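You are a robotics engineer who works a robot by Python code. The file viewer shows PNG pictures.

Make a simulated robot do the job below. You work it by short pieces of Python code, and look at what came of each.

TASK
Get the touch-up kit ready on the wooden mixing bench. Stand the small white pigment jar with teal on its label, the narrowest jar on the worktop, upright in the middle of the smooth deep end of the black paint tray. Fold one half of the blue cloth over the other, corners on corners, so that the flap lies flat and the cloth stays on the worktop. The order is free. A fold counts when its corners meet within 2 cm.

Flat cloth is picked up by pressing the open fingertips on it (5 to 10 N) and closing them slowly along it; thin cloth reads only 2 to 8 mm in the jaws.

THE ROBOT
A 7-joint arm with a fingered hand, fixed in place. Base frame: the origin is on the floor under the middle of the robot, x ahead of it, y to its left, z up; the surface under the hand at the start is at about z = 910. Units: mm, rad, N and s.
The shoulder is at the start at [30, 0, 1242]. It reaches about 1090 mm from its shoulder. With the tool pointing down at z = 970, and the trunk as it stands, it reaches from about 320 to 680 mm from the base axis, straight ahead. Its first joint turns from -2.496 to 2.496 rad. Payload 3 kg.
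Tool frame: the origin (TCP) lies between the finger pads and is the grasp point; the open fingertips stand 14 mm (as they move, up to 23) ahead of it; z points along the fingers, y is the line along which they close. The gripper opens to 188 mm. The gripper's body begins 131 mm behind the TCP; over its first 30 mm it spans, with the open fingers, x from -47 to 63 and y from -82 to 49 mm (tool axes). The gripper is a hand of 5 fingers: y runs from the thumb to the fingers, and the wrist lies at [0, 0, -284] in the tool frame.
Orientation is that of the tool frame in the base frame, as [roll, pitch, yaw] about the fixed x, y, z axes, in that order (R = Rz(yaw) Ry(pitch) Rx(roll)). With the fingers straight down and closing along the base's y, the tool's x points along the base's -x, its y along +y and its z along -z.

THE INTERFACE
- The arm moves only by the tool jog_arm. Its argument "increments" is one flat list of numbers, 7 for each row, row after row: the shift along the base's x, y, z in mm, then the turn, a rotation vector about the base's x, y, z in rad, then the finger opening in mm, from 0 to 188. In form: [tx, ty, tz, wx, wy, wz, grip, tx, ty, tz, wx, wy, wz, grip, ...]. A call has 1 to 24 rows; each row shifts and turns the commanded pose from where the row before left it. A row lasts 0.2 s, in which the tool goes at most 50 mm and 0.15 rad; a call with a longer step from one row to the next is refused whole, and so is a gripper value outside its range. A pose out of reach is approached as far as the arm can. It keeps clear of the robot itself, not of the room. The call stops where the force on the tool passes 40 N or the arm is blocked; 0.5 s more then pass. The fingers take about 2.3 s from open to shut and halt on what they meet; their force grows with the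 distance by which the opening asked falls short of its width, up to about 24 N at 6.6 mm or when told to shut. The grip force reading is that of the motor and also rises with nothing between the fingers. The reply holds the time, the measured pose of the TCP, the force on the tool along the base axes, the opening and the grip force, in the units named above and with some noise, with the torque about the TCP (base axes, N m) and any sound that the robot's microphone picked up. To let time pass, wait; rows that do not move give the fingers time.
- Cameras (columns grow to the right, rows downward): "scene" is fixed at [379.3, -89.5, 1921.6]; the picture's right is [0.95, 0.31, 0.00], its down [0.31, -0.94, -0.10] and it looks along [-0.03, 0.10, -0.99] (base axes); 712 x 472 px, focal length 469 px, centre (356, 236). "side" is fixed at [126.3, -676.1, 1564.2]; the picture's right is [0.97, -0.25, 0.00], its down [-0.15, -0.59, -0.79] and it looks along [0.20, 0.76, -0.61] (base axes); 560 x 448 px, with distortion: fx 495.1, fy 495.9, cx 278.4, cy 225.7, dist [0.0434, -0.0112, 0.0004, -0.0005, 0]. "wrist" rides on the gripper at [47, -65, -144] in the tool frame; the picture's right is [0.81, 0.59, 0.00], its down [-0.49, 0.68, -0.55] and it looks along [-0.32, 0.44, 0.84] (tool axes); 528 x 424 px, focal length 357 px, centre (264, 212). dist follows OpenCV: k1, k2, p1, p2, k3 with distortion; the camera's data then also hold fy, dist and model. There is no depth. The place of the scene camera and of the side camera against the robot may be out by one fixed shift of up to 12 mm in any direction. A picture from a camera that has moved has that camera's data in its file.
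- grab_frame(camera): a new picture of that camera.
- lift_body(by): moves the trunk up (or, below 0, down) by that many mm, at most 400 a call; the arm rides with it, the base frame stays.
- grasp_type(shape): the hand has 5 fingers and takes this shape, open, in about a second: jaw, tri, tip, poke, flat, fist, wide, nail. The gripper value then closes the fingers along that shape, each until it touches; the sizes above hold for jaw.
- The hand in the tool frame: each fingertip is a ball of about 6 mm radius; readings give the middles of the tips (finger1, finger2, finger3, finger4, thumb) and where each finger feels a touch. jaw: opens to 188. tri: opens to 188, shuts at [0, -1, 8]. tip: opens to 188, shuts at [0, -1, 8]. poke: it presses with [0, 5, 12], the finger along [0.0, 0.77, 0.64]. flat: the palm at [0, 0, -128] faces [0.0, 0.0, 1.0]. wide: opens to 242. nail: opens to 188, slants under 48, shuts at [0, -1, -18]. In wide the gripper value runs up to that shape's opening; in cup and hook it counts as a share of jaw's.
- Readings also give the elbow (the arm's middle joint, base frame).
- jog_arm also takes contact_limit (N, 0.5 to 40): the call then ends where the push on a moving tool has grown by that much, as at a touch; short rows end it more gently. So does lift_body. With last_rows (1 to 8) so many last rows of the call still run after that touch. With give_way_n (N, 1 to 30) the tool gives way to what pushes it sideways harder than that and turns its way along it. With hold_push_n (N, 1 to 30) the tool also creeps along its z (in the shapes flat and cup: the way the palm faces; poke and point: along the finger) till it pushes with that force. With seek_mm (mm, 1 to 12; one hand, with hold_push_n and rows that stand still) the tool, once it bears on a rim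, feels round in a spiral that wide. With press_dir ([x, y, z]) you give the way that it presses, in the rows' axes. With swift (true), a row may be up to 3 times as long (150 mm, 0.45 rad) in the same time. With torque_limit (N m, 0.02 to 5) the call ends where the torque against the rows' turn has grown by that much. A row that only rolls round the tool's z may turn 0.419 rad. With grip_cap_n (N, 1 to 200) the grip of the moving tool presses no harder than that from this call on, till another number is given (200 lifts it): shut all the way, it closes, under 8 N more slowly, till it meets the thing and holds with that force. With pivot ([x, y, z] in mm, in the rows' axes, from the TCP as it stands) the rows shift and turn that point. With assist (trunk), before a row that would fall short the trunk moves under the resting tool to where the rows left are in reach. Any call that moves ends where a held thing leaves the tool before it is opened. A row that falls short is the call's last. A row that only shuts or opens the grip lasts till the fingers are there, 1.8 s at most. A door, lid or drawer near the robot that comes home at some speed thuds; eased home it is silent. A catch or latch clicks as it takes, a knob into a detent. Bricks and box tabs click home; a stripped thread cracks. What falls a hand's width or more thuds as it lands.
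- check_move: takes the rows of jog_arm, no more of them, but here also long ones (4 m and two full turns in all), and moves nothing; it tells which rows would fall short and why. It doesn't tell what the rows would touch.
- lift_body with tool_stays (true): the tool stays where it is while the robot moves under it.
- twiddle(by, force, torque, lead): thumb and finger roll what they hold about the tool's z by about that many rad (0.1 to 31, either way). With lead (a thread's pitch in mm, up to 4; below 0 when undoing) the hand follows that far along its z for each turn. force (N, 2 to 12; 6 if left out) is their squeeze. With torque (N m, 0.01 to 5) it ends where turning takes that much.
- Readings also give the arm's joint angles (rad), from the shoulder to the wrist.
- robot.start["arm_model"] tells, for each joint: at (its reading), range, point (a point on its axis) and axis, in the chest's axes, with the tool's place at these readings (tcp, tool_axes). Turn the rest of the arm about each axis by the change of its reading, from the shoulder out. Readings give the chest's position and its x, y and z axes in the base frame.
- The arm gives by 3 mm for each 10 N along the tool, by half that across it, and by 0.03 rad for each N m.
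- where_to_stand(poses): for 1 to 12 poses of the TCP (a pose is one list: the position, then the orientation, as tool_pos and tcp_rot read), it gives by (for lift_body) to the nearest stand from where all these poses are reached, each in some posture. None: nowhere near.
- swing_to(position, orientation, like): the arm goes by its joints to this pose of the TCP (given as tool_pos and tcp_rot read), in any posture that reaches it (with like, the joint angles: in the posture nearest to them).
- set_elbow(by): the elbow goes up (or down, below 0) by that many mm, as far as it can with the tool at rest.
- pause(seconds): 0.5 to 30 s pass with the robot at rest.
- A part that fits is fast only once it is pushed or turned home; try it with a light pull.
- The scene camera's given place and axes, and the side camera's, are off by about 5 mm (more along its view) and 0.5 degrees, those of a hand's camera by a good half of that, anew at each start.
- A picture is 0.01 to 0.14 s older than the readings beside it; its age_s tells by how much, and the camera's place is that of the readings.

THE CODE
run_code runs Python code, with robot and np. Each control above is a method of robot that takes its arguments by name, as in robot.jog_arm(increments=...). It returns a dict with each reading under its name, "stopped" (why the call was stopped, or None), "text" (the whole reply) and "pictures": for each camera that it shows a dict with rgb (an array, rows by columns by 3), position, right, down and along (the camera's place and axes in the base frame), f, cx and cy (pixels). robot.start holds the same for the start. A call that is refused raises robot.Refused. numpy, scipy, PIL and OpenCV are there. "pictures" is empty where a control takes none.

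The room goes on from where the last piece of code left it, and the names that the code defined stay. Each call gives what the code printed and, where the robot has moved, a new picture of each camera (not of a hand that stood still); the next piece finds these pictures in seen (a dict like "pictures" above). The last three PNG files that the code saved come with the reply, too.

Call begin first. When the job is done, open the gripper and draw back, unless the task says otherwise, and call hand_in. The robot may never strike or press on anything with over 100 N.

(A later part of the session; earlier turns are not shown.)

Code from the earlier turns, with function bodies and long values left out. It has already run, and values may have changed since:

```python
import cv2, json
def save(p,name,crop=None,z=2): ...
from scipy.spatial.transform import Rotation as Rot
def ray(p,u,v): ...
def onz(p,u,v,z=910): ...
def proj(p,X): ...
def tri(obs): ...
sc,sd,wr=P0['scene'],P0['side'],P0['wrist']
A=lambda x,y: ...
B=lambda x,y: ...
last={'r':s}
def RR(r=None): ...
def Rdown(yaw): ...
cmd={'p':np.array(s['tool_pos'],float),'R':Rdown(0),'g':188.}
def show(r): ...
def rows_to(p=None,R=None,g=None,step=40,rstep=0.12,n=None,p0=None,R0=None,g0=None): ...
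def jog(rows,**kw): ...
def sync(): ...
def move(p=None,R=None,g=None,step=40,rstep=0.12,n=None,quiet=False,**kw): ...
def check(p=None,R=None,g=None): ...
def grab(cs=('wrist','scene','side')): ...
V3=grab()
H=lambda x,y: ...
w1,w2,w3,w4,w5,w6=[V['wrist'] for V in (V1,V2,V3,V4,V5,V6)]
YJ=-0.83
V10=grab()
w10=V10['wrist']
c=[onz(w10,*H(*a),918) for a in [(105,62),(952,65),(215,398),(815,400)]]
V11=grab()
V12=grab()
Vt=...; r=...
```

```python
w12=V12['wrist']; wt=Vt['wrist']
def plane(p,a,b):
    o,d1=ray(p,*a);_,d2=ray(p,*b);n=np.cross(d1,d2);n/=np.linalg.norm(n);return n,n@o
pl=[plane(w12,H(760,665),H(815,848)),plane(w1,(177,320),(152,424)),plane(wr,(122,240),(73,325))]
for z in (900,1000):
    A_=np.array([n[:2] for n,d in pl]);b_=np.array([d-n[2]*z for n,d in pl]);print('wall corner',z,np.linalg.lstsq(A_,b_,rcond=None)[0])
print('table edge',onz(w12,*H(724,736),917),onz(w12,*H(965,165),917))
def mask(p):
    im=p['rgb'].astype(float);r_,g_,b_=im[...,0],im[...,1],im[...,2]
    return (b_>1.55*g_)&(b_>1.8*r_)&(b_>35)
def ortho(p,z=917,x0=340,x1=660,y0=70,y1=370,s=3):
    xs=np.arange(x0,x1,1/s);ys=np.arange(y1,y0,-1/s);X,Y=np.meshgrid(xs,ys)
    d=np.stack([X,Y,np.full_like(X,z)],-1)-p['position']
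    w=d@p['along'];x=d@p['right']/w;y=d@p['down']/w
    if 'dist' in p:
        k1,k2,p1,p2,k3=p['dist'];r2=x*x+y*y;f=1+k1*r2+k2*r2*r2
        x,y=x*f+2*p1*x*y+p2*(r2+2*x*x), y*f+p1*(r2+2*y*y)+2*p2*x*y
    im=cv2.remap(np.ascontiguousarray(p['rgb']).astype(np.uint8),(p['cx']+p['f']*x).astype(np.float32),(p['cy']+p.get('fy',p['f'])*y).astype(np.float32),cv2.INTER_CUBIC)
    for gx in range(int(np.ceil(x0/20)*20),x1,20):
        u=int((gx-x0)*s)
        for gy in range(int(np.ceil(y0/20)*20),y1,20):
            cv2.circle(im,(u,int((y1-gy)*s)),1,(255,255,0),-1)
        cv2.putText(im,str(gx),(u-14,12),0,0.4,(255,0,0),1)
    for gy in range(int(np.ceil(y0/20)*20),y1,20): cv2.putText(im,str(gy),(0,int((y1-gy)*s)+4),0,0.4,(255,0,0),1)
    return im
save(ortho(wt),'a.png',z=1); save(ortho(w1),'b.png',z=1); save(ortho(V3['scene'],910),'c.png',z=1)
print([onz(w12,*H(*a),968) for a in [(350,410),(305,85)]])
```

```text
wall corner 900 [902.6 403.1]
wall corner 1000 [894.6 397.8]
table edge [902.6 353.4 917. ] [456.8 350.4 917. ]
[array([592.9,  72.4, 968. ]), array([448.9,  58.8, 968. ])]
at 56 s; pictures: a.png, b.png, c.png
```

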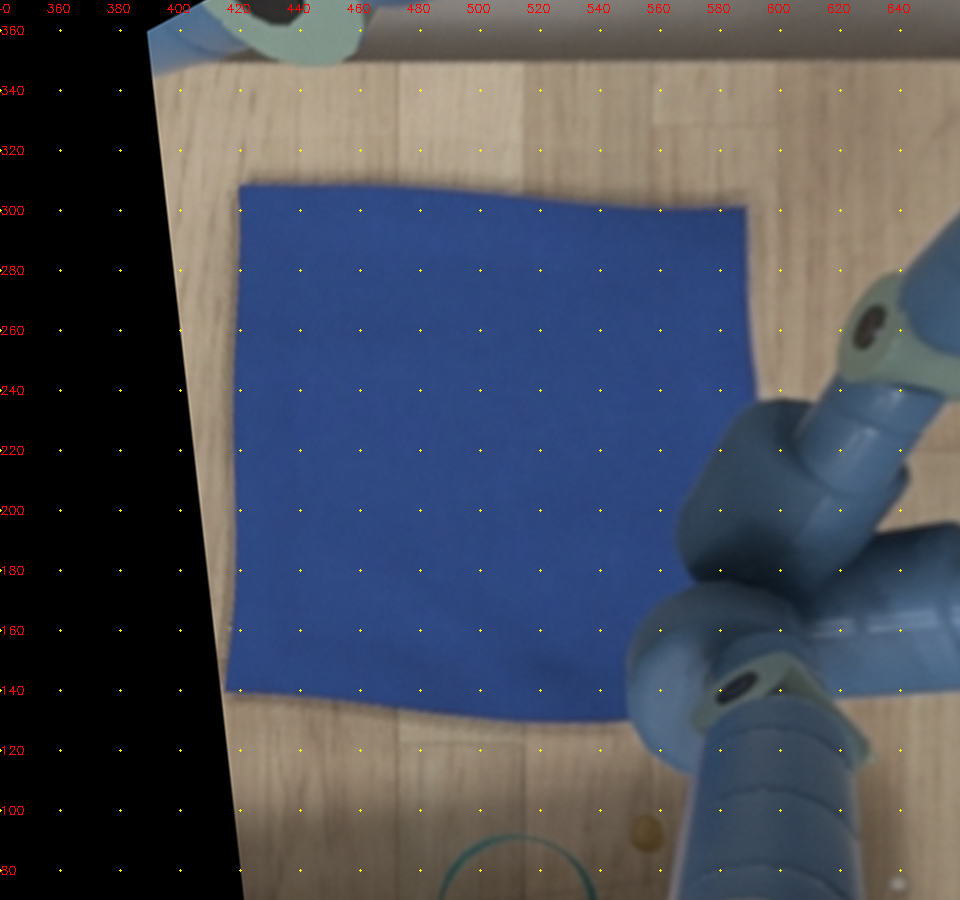

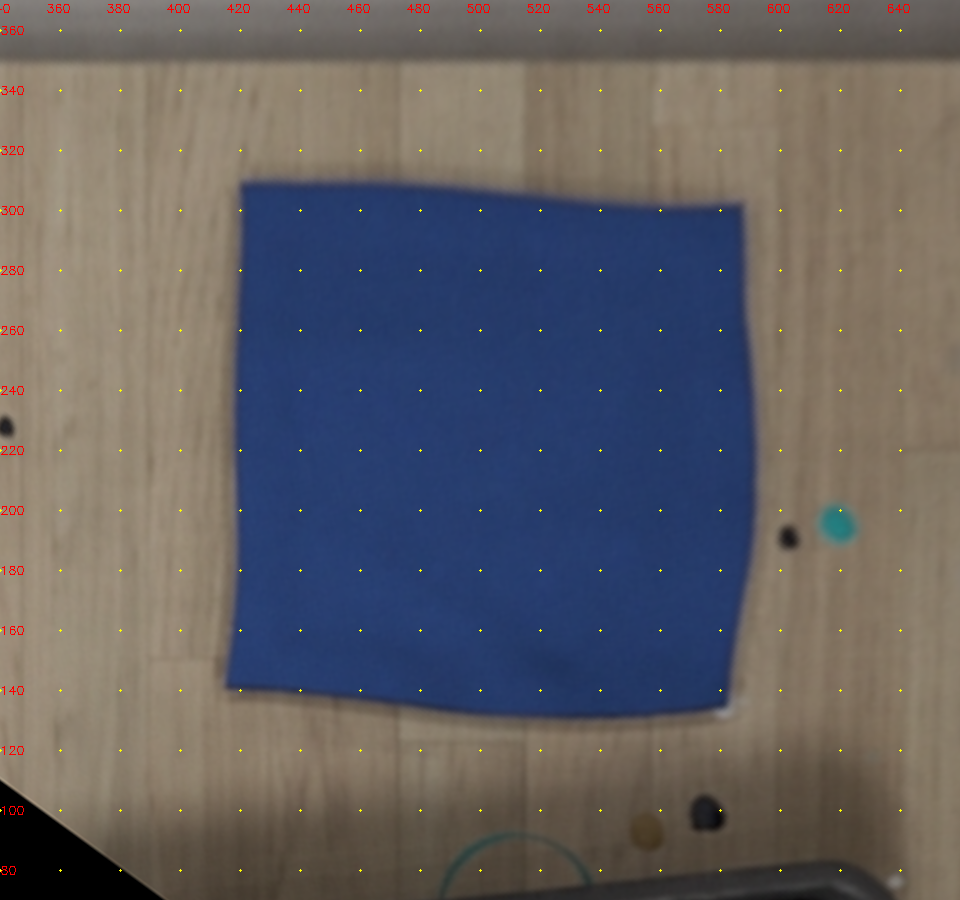

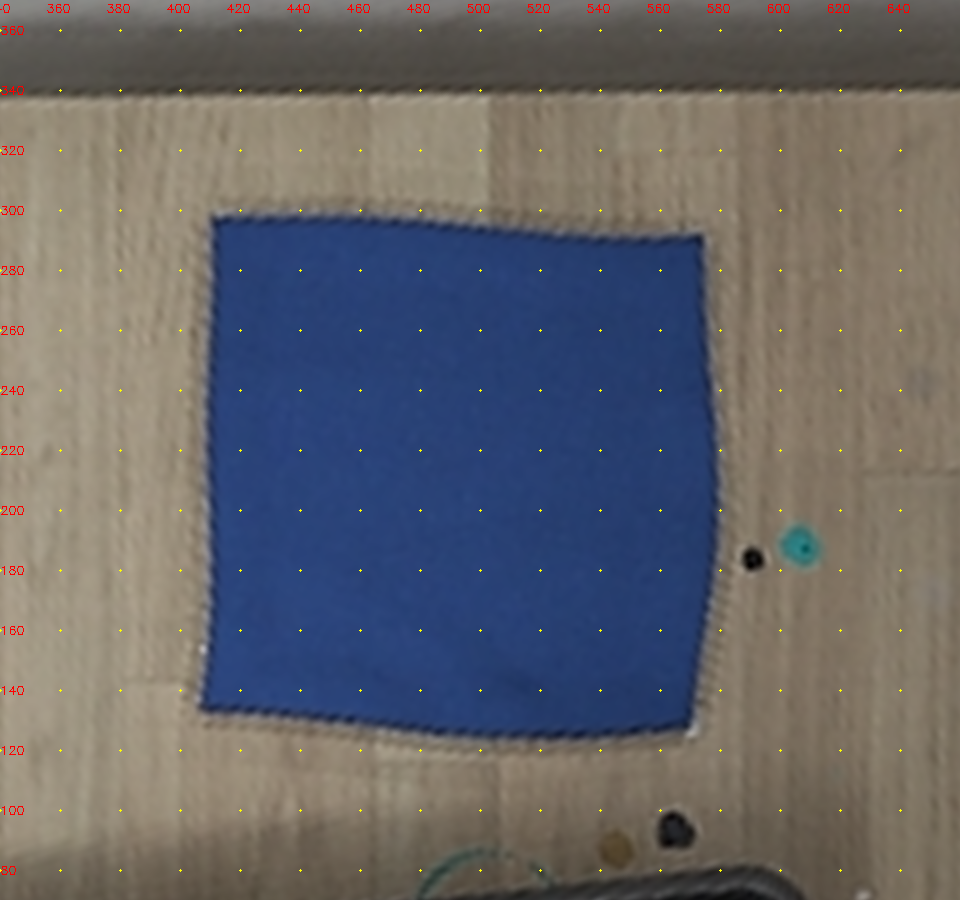

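```python
r=robot.grasp_type(shape='tri'); last['r']=r
YC=-np.pi/2-0.04
r=move([520,200,1100],Rdown(YC),g=27)
check([577,218,920])
r=move([577,218,1000],step=25)
r=move([577,218,950],step=12,contact_limit=4); print(r['text'])
def look(crop=(250,90,470,250),z=4):
    V=grab(); save(V['side'],'a.png',crop,z); save(V['wrist'],'b.png'); return V
V13=look()
```

```text
{'time_s': 58.7, 'tool_pos': [519.2, 199.7, 1096.7], 'tcp_rot': [-3.136, 0.001, 1.532], 'contact_force': [0.2, 0.1, -1.6], 'opening': 68.5, 'gripper_force': 0.0, 'stopped': None}
every row is in reach
fingertips at the last pose, as now bent (base frame): [[538.0, 356.0, 936.0], [598.0, 231.0, 910.0], [599.0, 200.0, 910.0], [528.0, 81.0, 936.0], [538.0, 218.0, 910.0]]
{'time_s': 60.7, 'tool_pos': [578.4, 216.1, 997.1], 'tcp_rot': [-3.135, 0.002, 1.534], 'contact_force': [0.1, -0.1, 0.2], 'opening': 27.1, 'gripper_force': 0.0, 'stopped': None}
{'time_s': 63.0, 'tool_pos': [579.0, 216.3, 947.9], 'tcp_rot': [-3.139, -0.001, 1.533], 'contact_force': [-1.4, -0.1, -0.1], 'opening': 27.1, 'gripper_force': 0.1, 'stopped': None}
time_s: 63.0
tool_pos: [579.0, 216.3, 947.9]
tcp_rot: [-3.139, -0.001, 1.533]
contact_force: [-1.4, -0.1, -0.1]
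ft_torque: [0.04, 0.05, -0.01]
opening: 27.1
gripper_force: 0.1
shape: tri
fingertips: [[136.6, -43.5, -16.8], [10.9, 16.1, 7.7], [-11.1, 16.4, 6.8], [-135.9, -44.4, -15.7], [-0.3, -20.6, 7.1]]
joint angles: [-0.208, 0.485, -0.12, 0.164, 0.035, 0.344, 0.466]
elbow: [438.9, 148.6, 1396.1]
joints allow a turn about the tool's z of: [2.793, -3.665]
trunk travel left (down, up): [-350.0, 140.0]
chest position: [-0.3, 0.9, 1325.5]
chest axes: [[1.0, 0.0, -0.0001], [0.0, 1.0, 0.0], [0.0001, 0.0, 1.0]]
at 63 s; pictures: scene, wrist, side, a.png, b.png
```

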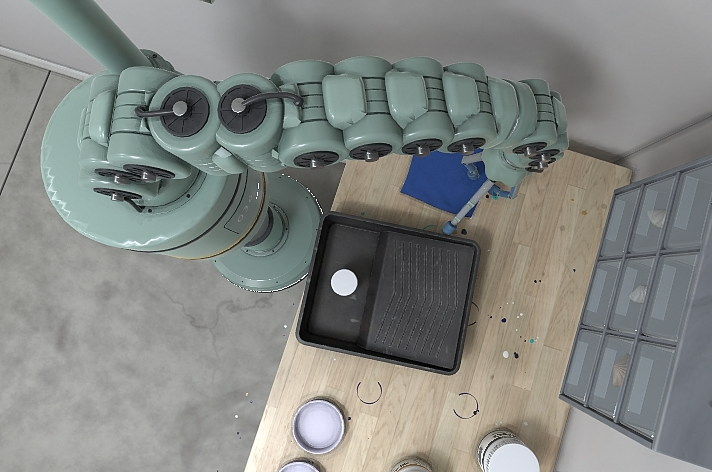

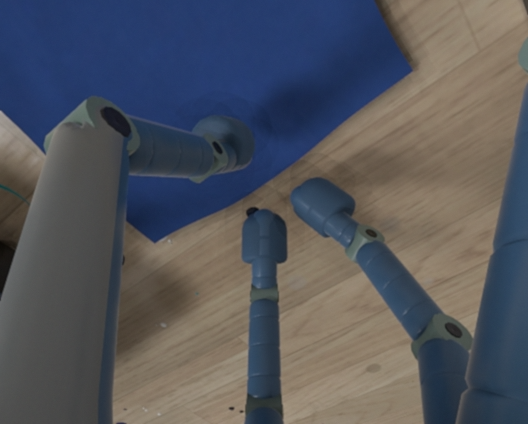

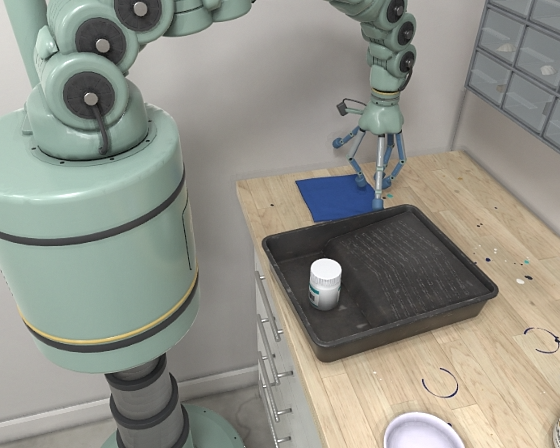

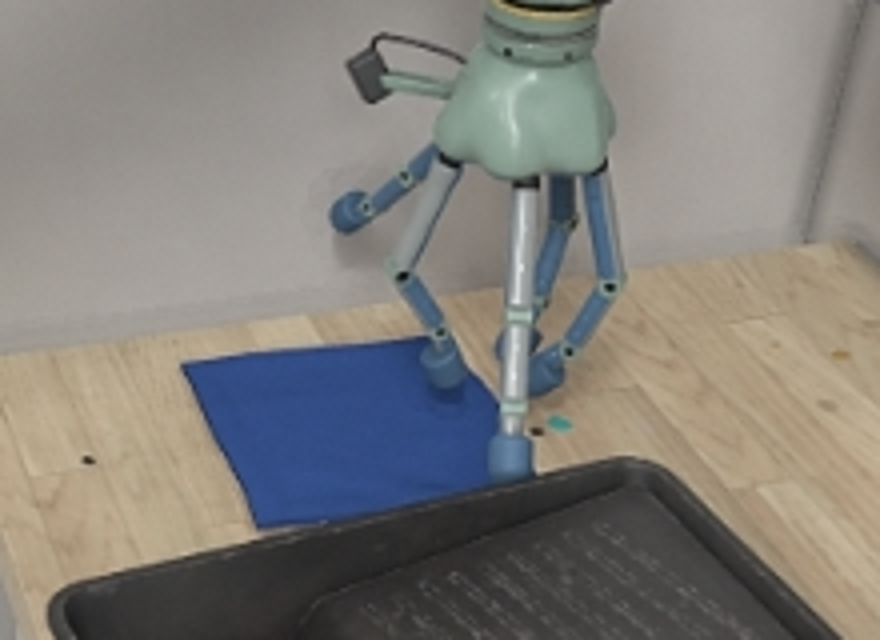

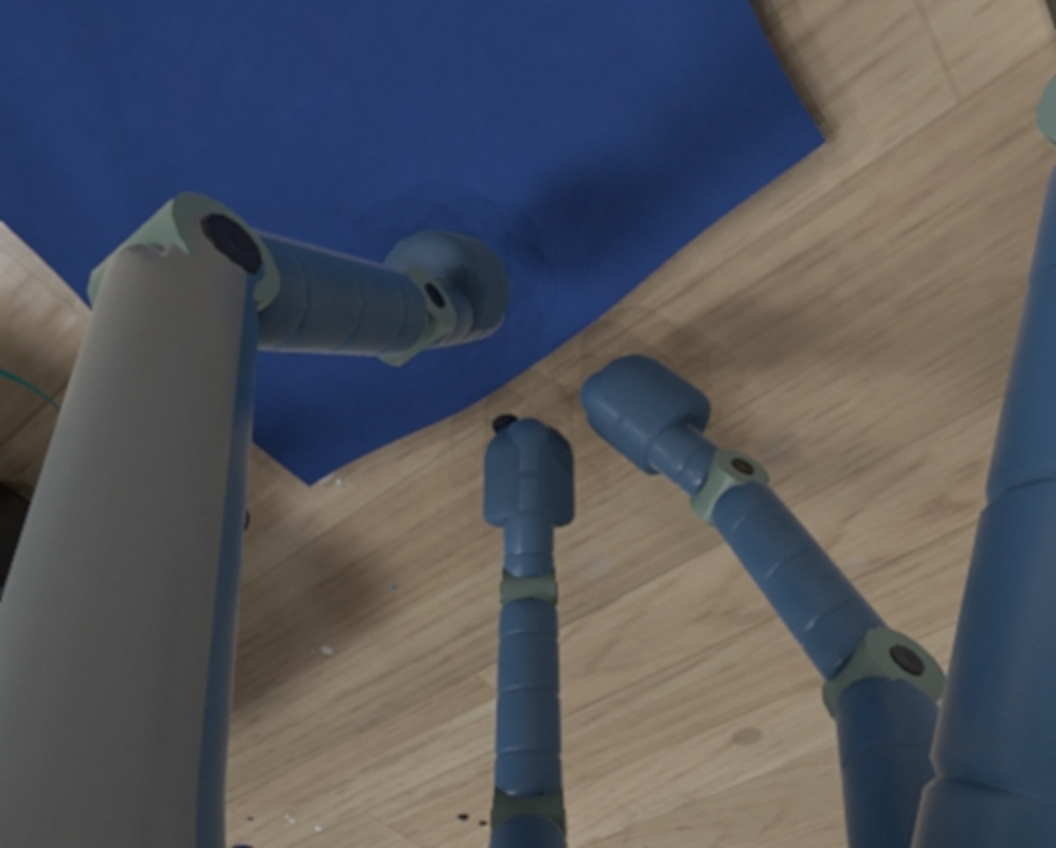

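```python
save(ortho(V13['wrist']),'c.png',z=1)
r=move([575,220.5,940],step=4,contact_limit=3)
r=move([575,220.5,918],step=1.5,contact_limit=3)
V14=look()
```

```text
{'time_s': 64.2, 'tool_pos': [575.6, 219.6, 937.9], 'tcp_rot': [-3.137, -0.001, 1.533], 'contact_force': [-0.1, 0.7, -0.3], 'opening': 27.1, 'gripper_force': 0.0, 'stopped': None}
NOT THERE time_s: 66.8
tool_pos: [575.7, 218.5, 926.8]
tcp_rot: [-3.137, -0.001, 1.533]
contact_force: [0.3, 0.0, 1.5]
ft_torque: [-0.03, -0.01, 0.02]
opening: 27.8
gripper_force: 0.1
shape: tri
fingertips: [[136.6, -43.5, -16.8], [10.9, 16.1, 7.7], [-11.1, 16.4, 6.8], [-135.9, -44.4, -15.7], [-0.3, -20.6, 7.1]]
joint angles: [-0.211, 0.503, -0.12, 0.157, 0.021, 0.337, 0.476]
elbow: [436.8, 152.9, 1377.7]
joints allow a turn about the tool's z of: [2.793, -3.665]
trunk travel left (down, up): [-350.0, 140.0]
chest position: [-0.4, 0.9, 1325.5]
chest axes: [[1.0, 0.0, 0.0], [0.0, 1.0, 0.0], [0.0, 0.0, 1.0]]
stopped in row 11: the force on the tool changed by as much as was asked; the commanded pose now lies on the row's line, as far along as the tool got
{'time_s': 66.8, 'tool_pos': [575.7, 218.5, 926.8], 'tcp_rot': [-3.137, -0.001, 1.533], 'contact_force': [0.3, 0.0, 1.5], 'opening': 27.8, 'gripper_force': 0.1, 'stopped': "stopped in row 11: the force on the tool changed by as much as was asked; the commanded pose now lies on the row's line, as far along as the tool got"}
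at 67 s; pictures: scene, wrist, side, c.png, a.png, b.png
```

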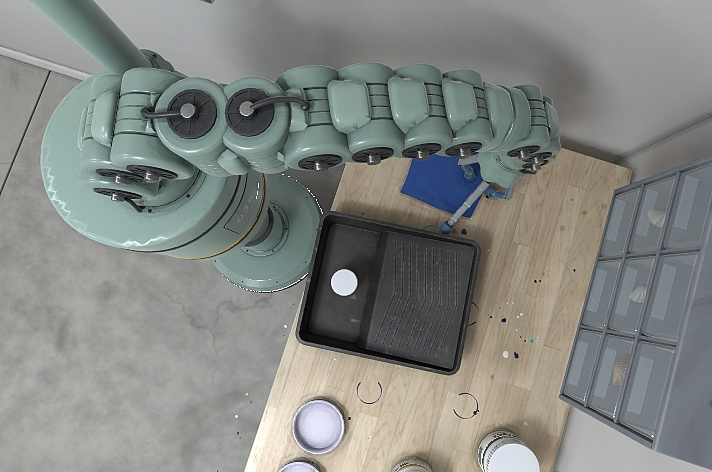

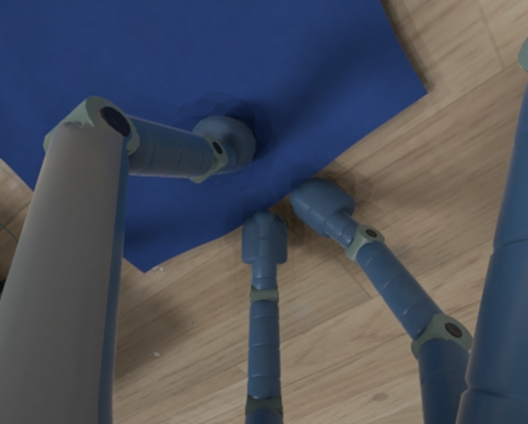

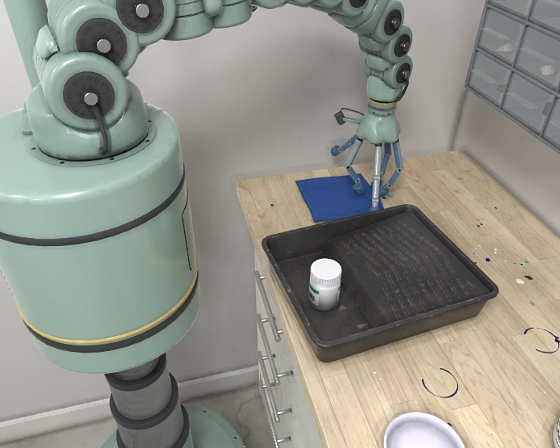

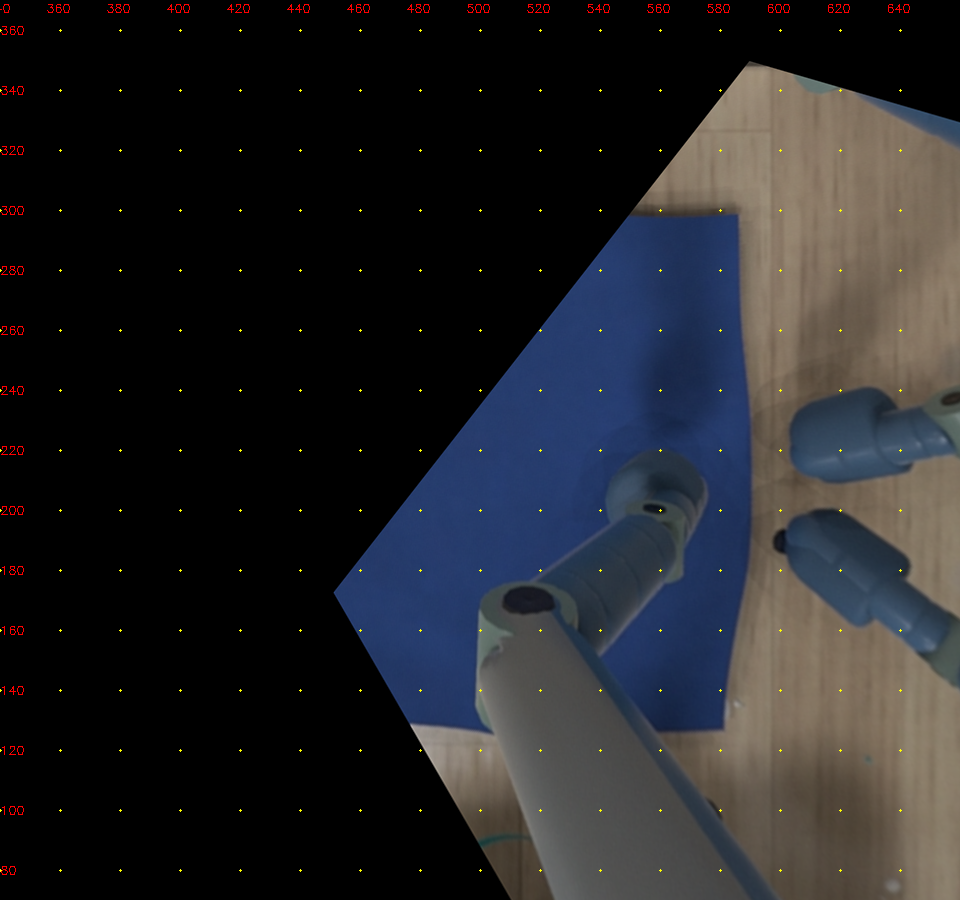

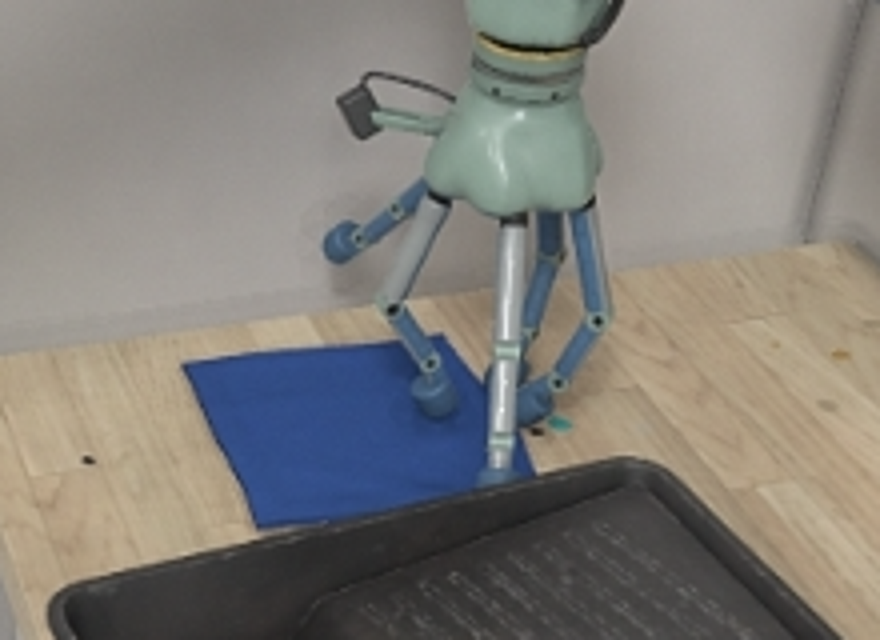

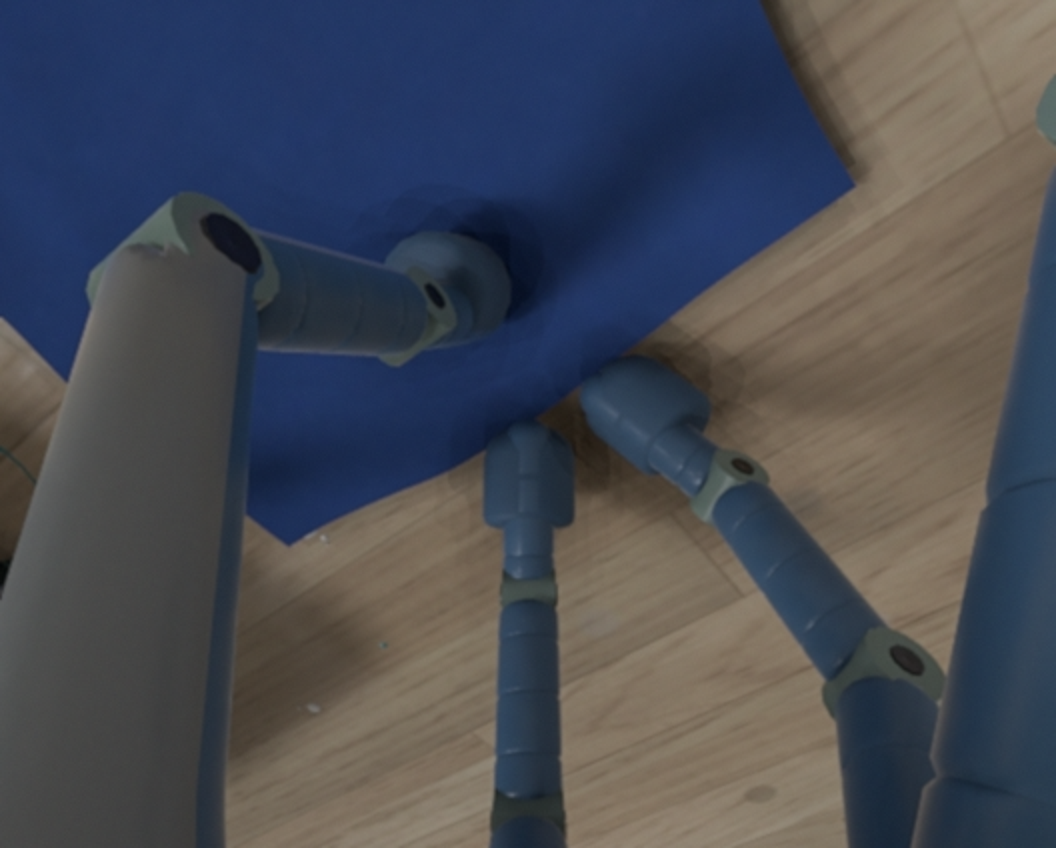

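```python
rows=[[0,0,0,0,0,0,27]]*5
r=jog(rows,hold_push_n=6); print(r['text'])
rows=[[0,0,0,0,0,0,g] for g in (23.5,20,16.5,13,9.5,6,3,0,0,0)]
r=jog(rows,hold_push_n=6); print(r['text']); cmd['g']=0
V15=look()
```

```text
time_s: 68.1
tool_pos: [576.0, 219.0, 926.2]
tcp_rot: [-3.137, -0.001, 1.535]
contact_force: [-0.9, 0.5, 5.4]
mean force: [-0.1, -0.02, 4.6]
ft_torque: [-0.01, 0.04, 0.02]
opening: 27.6
gripper_force: 0.0
shape: tri
fingertips: [[136.6, -43.5, -16.8], [10.9, 16.1, 7.7], [-11.8, 16.6, 8.2], [-135.9, -44.4, -15.7], [-0.3, -20.6, 7.1]]
joint angles: [-0.211, 0.504, -0.12, 0.155, 0.019, 0.337, 0.476]
elbow: [435.6, 152.4, 1379.4]
joints allow a turn about the tool's z of: [2.793, -3.665]
trunk travel left (down, up): [-350.0, 140.0]
chest position: [-0.7, 0.8, 1325.5]
chest axes: [[1.0, 0.0, 0.0003], [0.0, 1.0, 0.0001], [-0.0003, -0.0001, 1.0]]
time_s: 71.4
tool_pos: [576.4, 218.5, 922.8]
tcp_rot: [-3.139, -0.003, 1.533]
contact_force: [-0.8, 0.1, 6.7]
mean force: [-0.36, -0.22, 5.9]
ft_torque: [0.02, 0.06, 0.02]
opening: 15.9
gripper_force: 12.4
shape: tri
fingertips: [[102.9, -32.5, 6.5], [4.6, 6.5, 4.9], [-5.5, 7.7, 4.6], [-111.0, -35.4, 3.4], [-1.2, -6.0, 3.8]]
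touch: [-, [2.1, 6.8, 12.2], [-4.3, 7.1, 12.5], -, -]
joint angles: [-0.213, 0.508, -0.12, 0.154, 0.017, 0.335, 0.478]
elbow: [436.0, 150.7, 1373.8]
joints allow a turn about the tool's z of: [2.793, -3.665]
trunk travel left (down, up): [-350.0, 140.0]
chest position: [-0.9, 0.7, 1325.5]
chest axes: [[1.0, 0.0, 0.0004], [0.0, 1.0, 0.0002], [-0.0004, -0.0002, 1.0]]
at 71 s; pictures: scene, wrist, side, a.png, b.png
```

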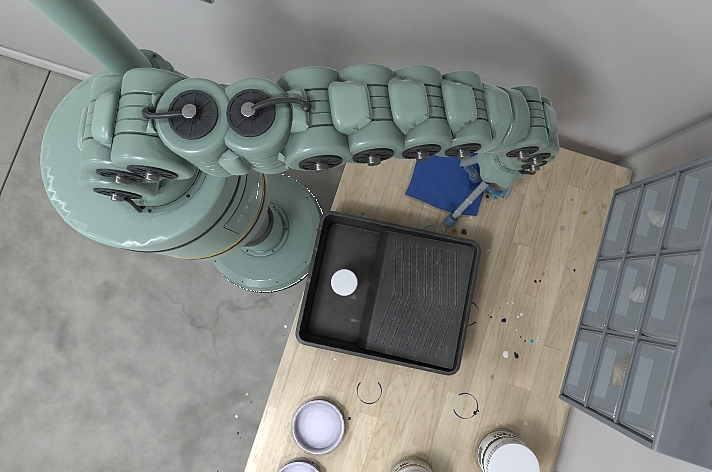

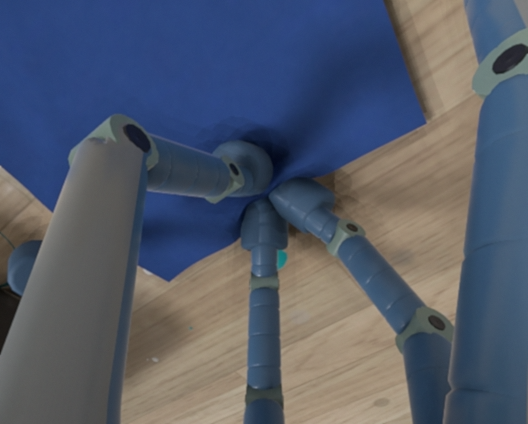

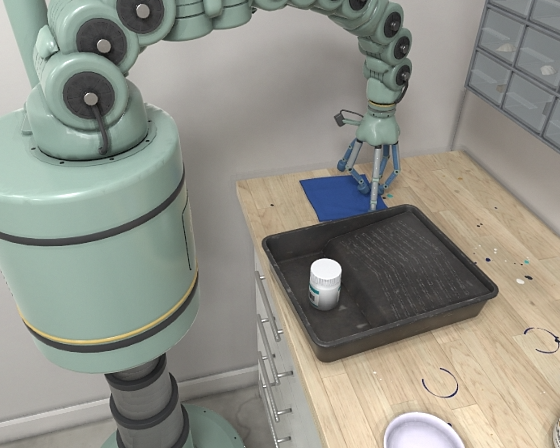

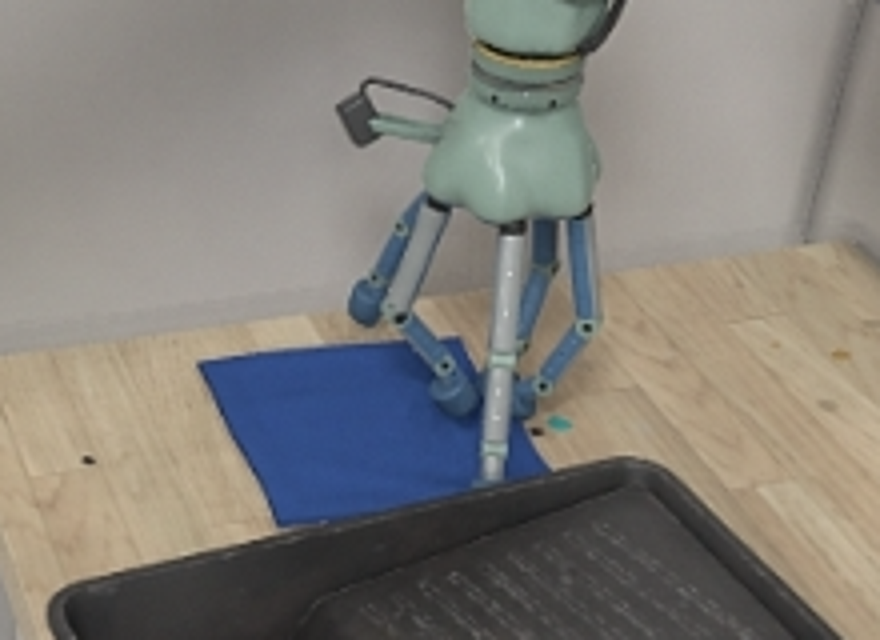

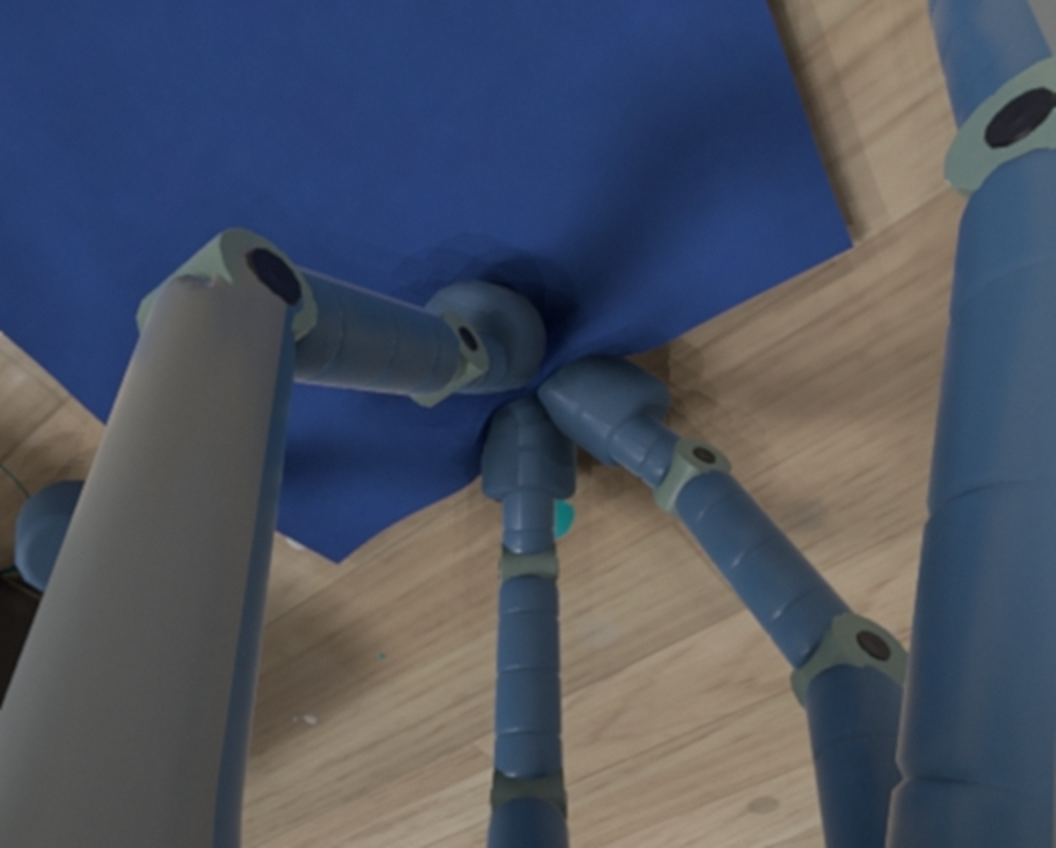

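```python
sync(); cmd['R']=Rdown(YC)*Rot.identity() if False else cmd['R']
r=move(cmd['p']+[0,0,10],step=2.5); print(r['text'])
r=move(cmd['p']+[-5,0,20],step=4); print(r['text'])
V16=look()
```

```text
{'time_s': 72.6, 'tool_pos': [576.0, 218.6, 931.1], 'tcp_rot': [-3.139, -0.003, 1.533], 'contact_force': [-0.2, -0.6, 0.7], 'opening': 14.6, 'gripper_force': 11.9, 'stopped': None}
time_s: 72.6
tool_pos: [576.0, 218.6, 931.1]
tcp_rot: [-3.139, -0.003, 1.533]
contact_force: [-0.2, -0.6, 0.7]
ft_torque: [-0.01, 0.01, 0.0]
opening: 14.6
gripper_force: 11.9
shape: tri
fingertips: [[102.9, -32.5, 6.5], [5.3, 6.4, 5.8], [-4.6, 8.6, 6.2], [-111.0, -35.4, 3.4], [-0.9, -7.1, 3.5]]
joint angles: [-0.213, 0.499, -0.12, 0.161, 0.024, 0.335, 0.476]
elbow: [436.5, 151.9, 1378.8]
joints allow a turn about the tool's z of: [2.793, -3.665]
trunk travel left (down, up): [-350.0, 140.0]
chest position: [-0.5, 0.9, 1325.5]
chest axes: [[1.0, 0.0, 0.0001], [0.0, 1.0, 0.0], [-0.0001, 0.0, 1.0]]
{'time_s': 74.0, 'tool_pos': [571.3, 217.5, 949.7], 'tcp_rot': [-3.137, -0.003, 1.533], 'contact_force': [0.4, -0.3, -0.4], 'opening': 14.5, 'gripper_force': 12.2, 'stopped': None}
time_s: 74.0
tool_pos: [571.3, 217.5, 949.7]
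tcp_rot: [-3.137, -0.003, 1.533]
contact_force: [0.4, -0.3, -0.4]
ft_torque: [-0.05, -0.01, -0.02]
opening: 14.5
gripper_force: 12.2
shape: tri
fingertips: [[102.9, -32.5, 6.5], [5.3, 6.4, 5.8], [-4.6, 8.6, 6.2], [-111.0, -35.4, 3.4], [-0.9, -7.1, 3.5]]
joint angles: [-0.213, 0.476, -0.124, 0.18, 0.045, 0.332, 0.469]
elbow: [430.1, 152.4, 1402.3]
joints allow a turn about the tool's z of: [2.793, -3.665]
trunk travel left (down, up): [-350.0, 140.0]
chest position: [-0.5, 0.9, 1325.5]
chest axes: [[1.0, 0.0, 0.0], [0.0, 1.0, 0.0], [0.0, 0.0, 1.0]]
at 75 s; pictures: scene, wrist, side, a.png, b.png
```

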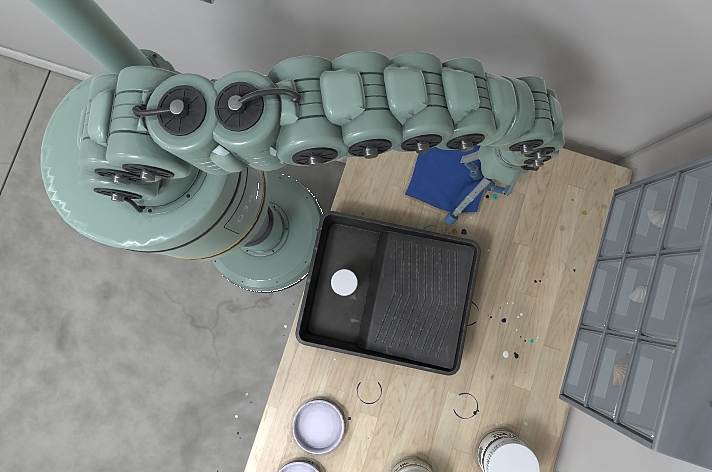

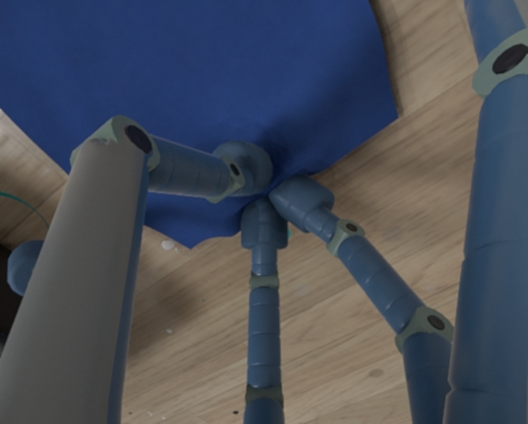

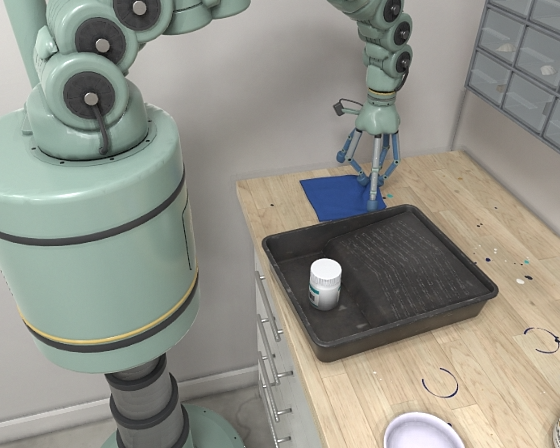

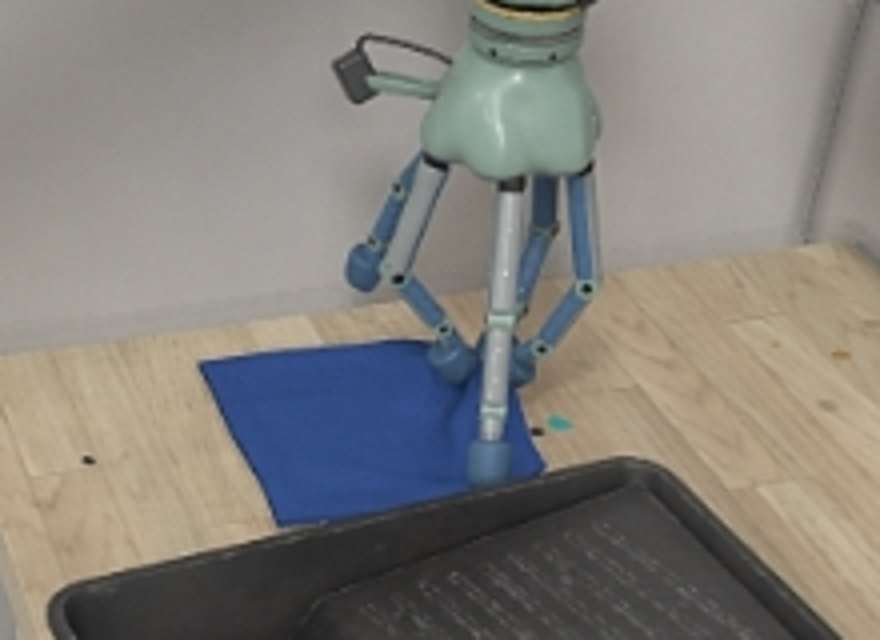

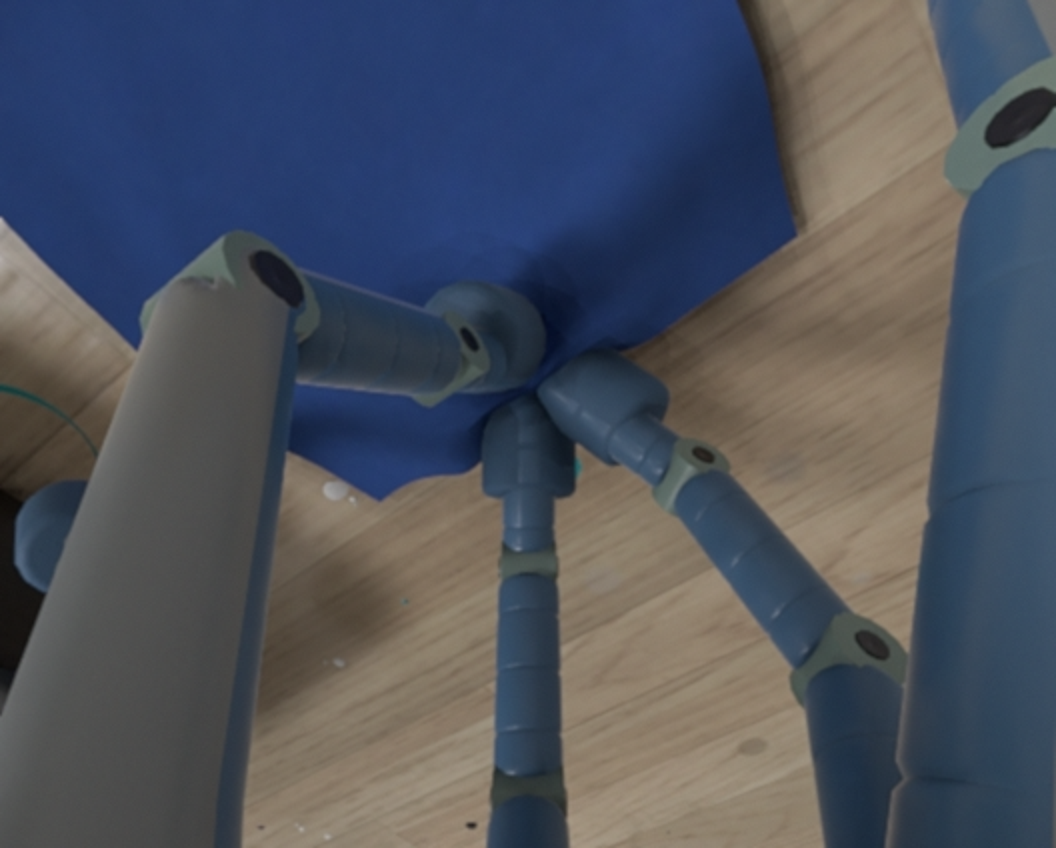

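```python
r=move([558,220.5,973],Rdown(YC),step=5)
r=move([535,221.5,988],step=5)
V17=look()
```

```text
{'time_s': 75.9, 'tool_pos': [558.5, 221.5, 968.2], 'tcp_rot': [3.141, 0.005, 1.524], 'contact_force': [1.1, -0.3, 0.7], 'opening': 14.5, 'gripper_force': 12.3, 'stopped': None}
{'time_s': 77.5, 'tool_pos': [535.2, 221.8, 984.1], 'tcp_rot': [3.141, 0.005, 1.524], 'contact_force': [0.1, 0.0, 0.4], 'opening': 14.5, 'gripper_force': 12.7, 'stopped': None}
at 78 s; pictures: scene, wrist, side, a.png, b.png
```

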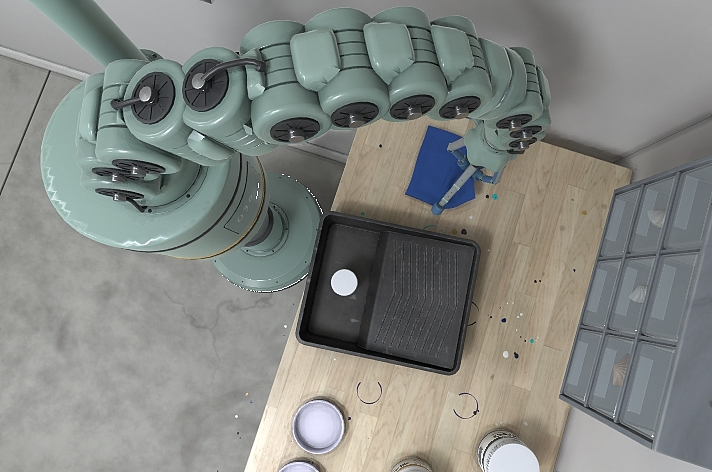

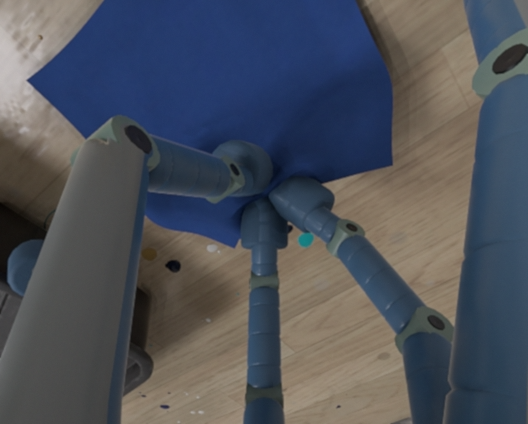

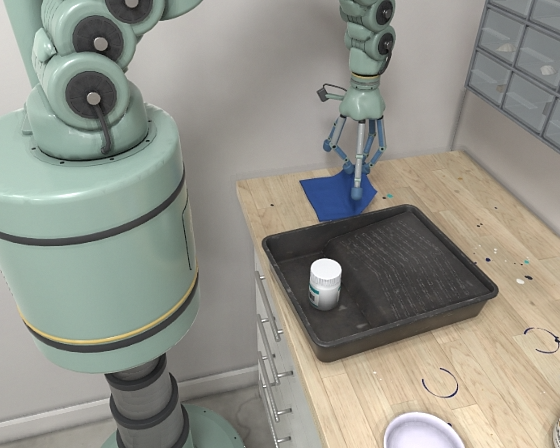

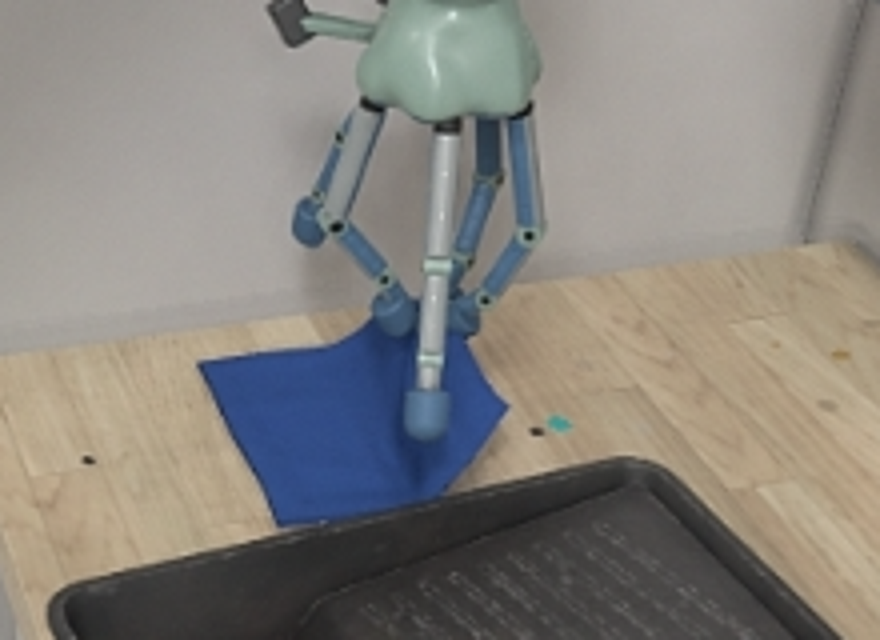

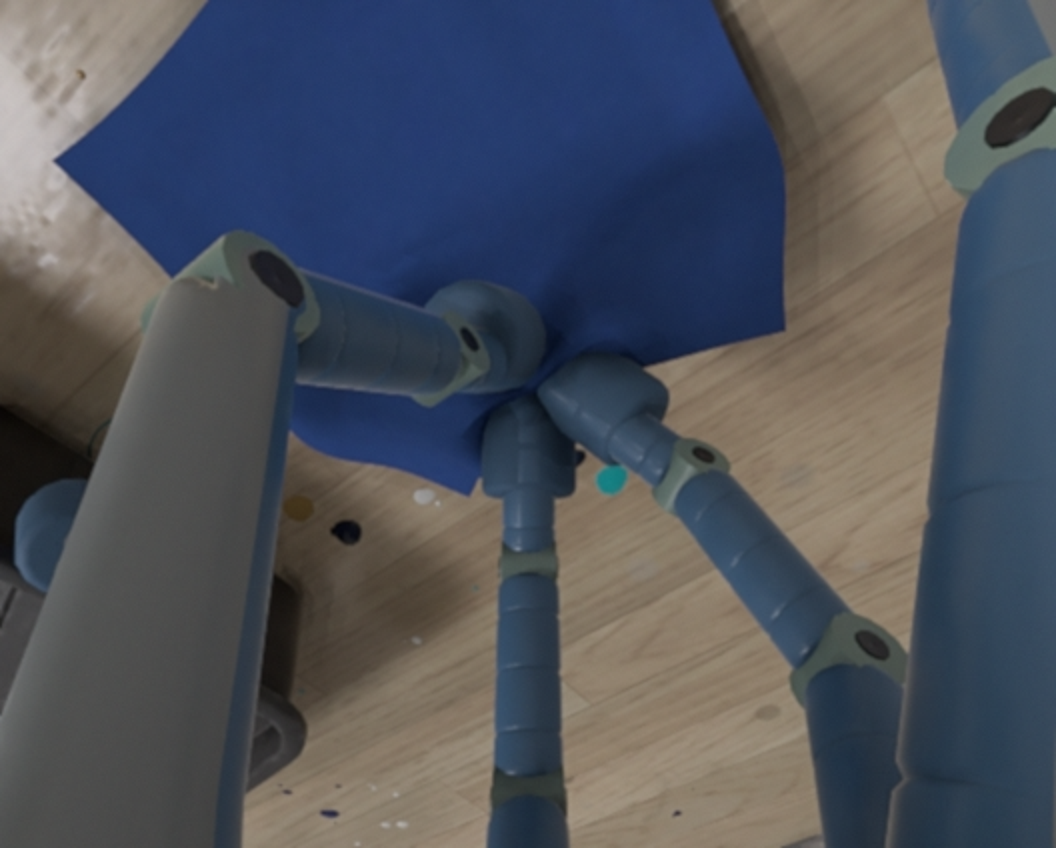

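```python
def Rt(t): return Rot.from_rotvec(-t*np.array([np.sin(0.04),np.cos(0.04),0]))*Rdown(YC)
for t in (0.4,0.6,0.8):
    print(t); check([450,224,950],Rt(t))
r=move([505,222.5,992],Rt(0.3),step=4,rstep=0.04); print(r['text'])
V18=look()
```

```text
0.4
every row is in reach
fingertips at the last pose, as now bent (base frame): [[426.0, 328.0, 928.0], [459.0, 229.0, 943.0], [460.0, 219.0, 944.0], [413.0, 115.0, 930.0], [445.0, 225.0, 940.0]]
0.6
every row is in reach
fingertips at the last pose, as now bent (base frame): [[431.0, 328.0, 923.0], [459.0, 229.0, 945.0], [460.0, 219.0, 946.0], [417.0, 115.0, 924.0], [447.0, 225.0, 939.0]]
0.8
every row is in reach
fingertips at the last pose, as now bent (base frame): [[436.0, 328.0, 918.0], [459.0, 229.0, 947.0], [460.0, 219.0, 948.0], [422.0, 114.0, 918.0], [448.0, 224.0, 938.0]]
{'time_s': 79.6, 'tool_pos': [504.1, 225.1, 989.6], 'tcp_rot': [2.841, 0.008, 1.526], 'contact_force': [0.6, 0.3, 0.2], 'opening': 13.7, 'gripper_force': 12.2, 'stopped': None}
time_s: 79.6
tool_pos: [504.1, 225.1, 989.6]
tcp_rot: [2.841, 0.008, 1.526]
contact_force: [0.6, 0.3, 0.2]
ft_torque: [-0.01, 0.01, -0.04]
opening: 13.7
gripper_force: 12.2
shape: tri
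fingertips: [[102.9, -32.5, 6.5], [5.3, 6.4, 5.8], [-4.5, 7.2, 6.5], [-111.0, -35.4, 3.4], [0.3, -5.8, 4.0]]
joint angles: [-0.367, 0.323, -0.246, 0.433, 0.215, 0.063, 0.644]
elbow: [323.0, 215.1, 1477.6]
joints allow a turn about the tool's z of: [2.793, -4.538]
trunk travel left (down, up): [-350.0, 140.0]
chest position: [-0.5, 1.0, 1325.5]
chest axes: [[1.0, 0.0, 0.0001], [0.0, 1.0, -0.0001], [-0.0001, 0.0001, 1.0]]
at 80 s; pictures: scene, wrist, side, a.png, b.png
```

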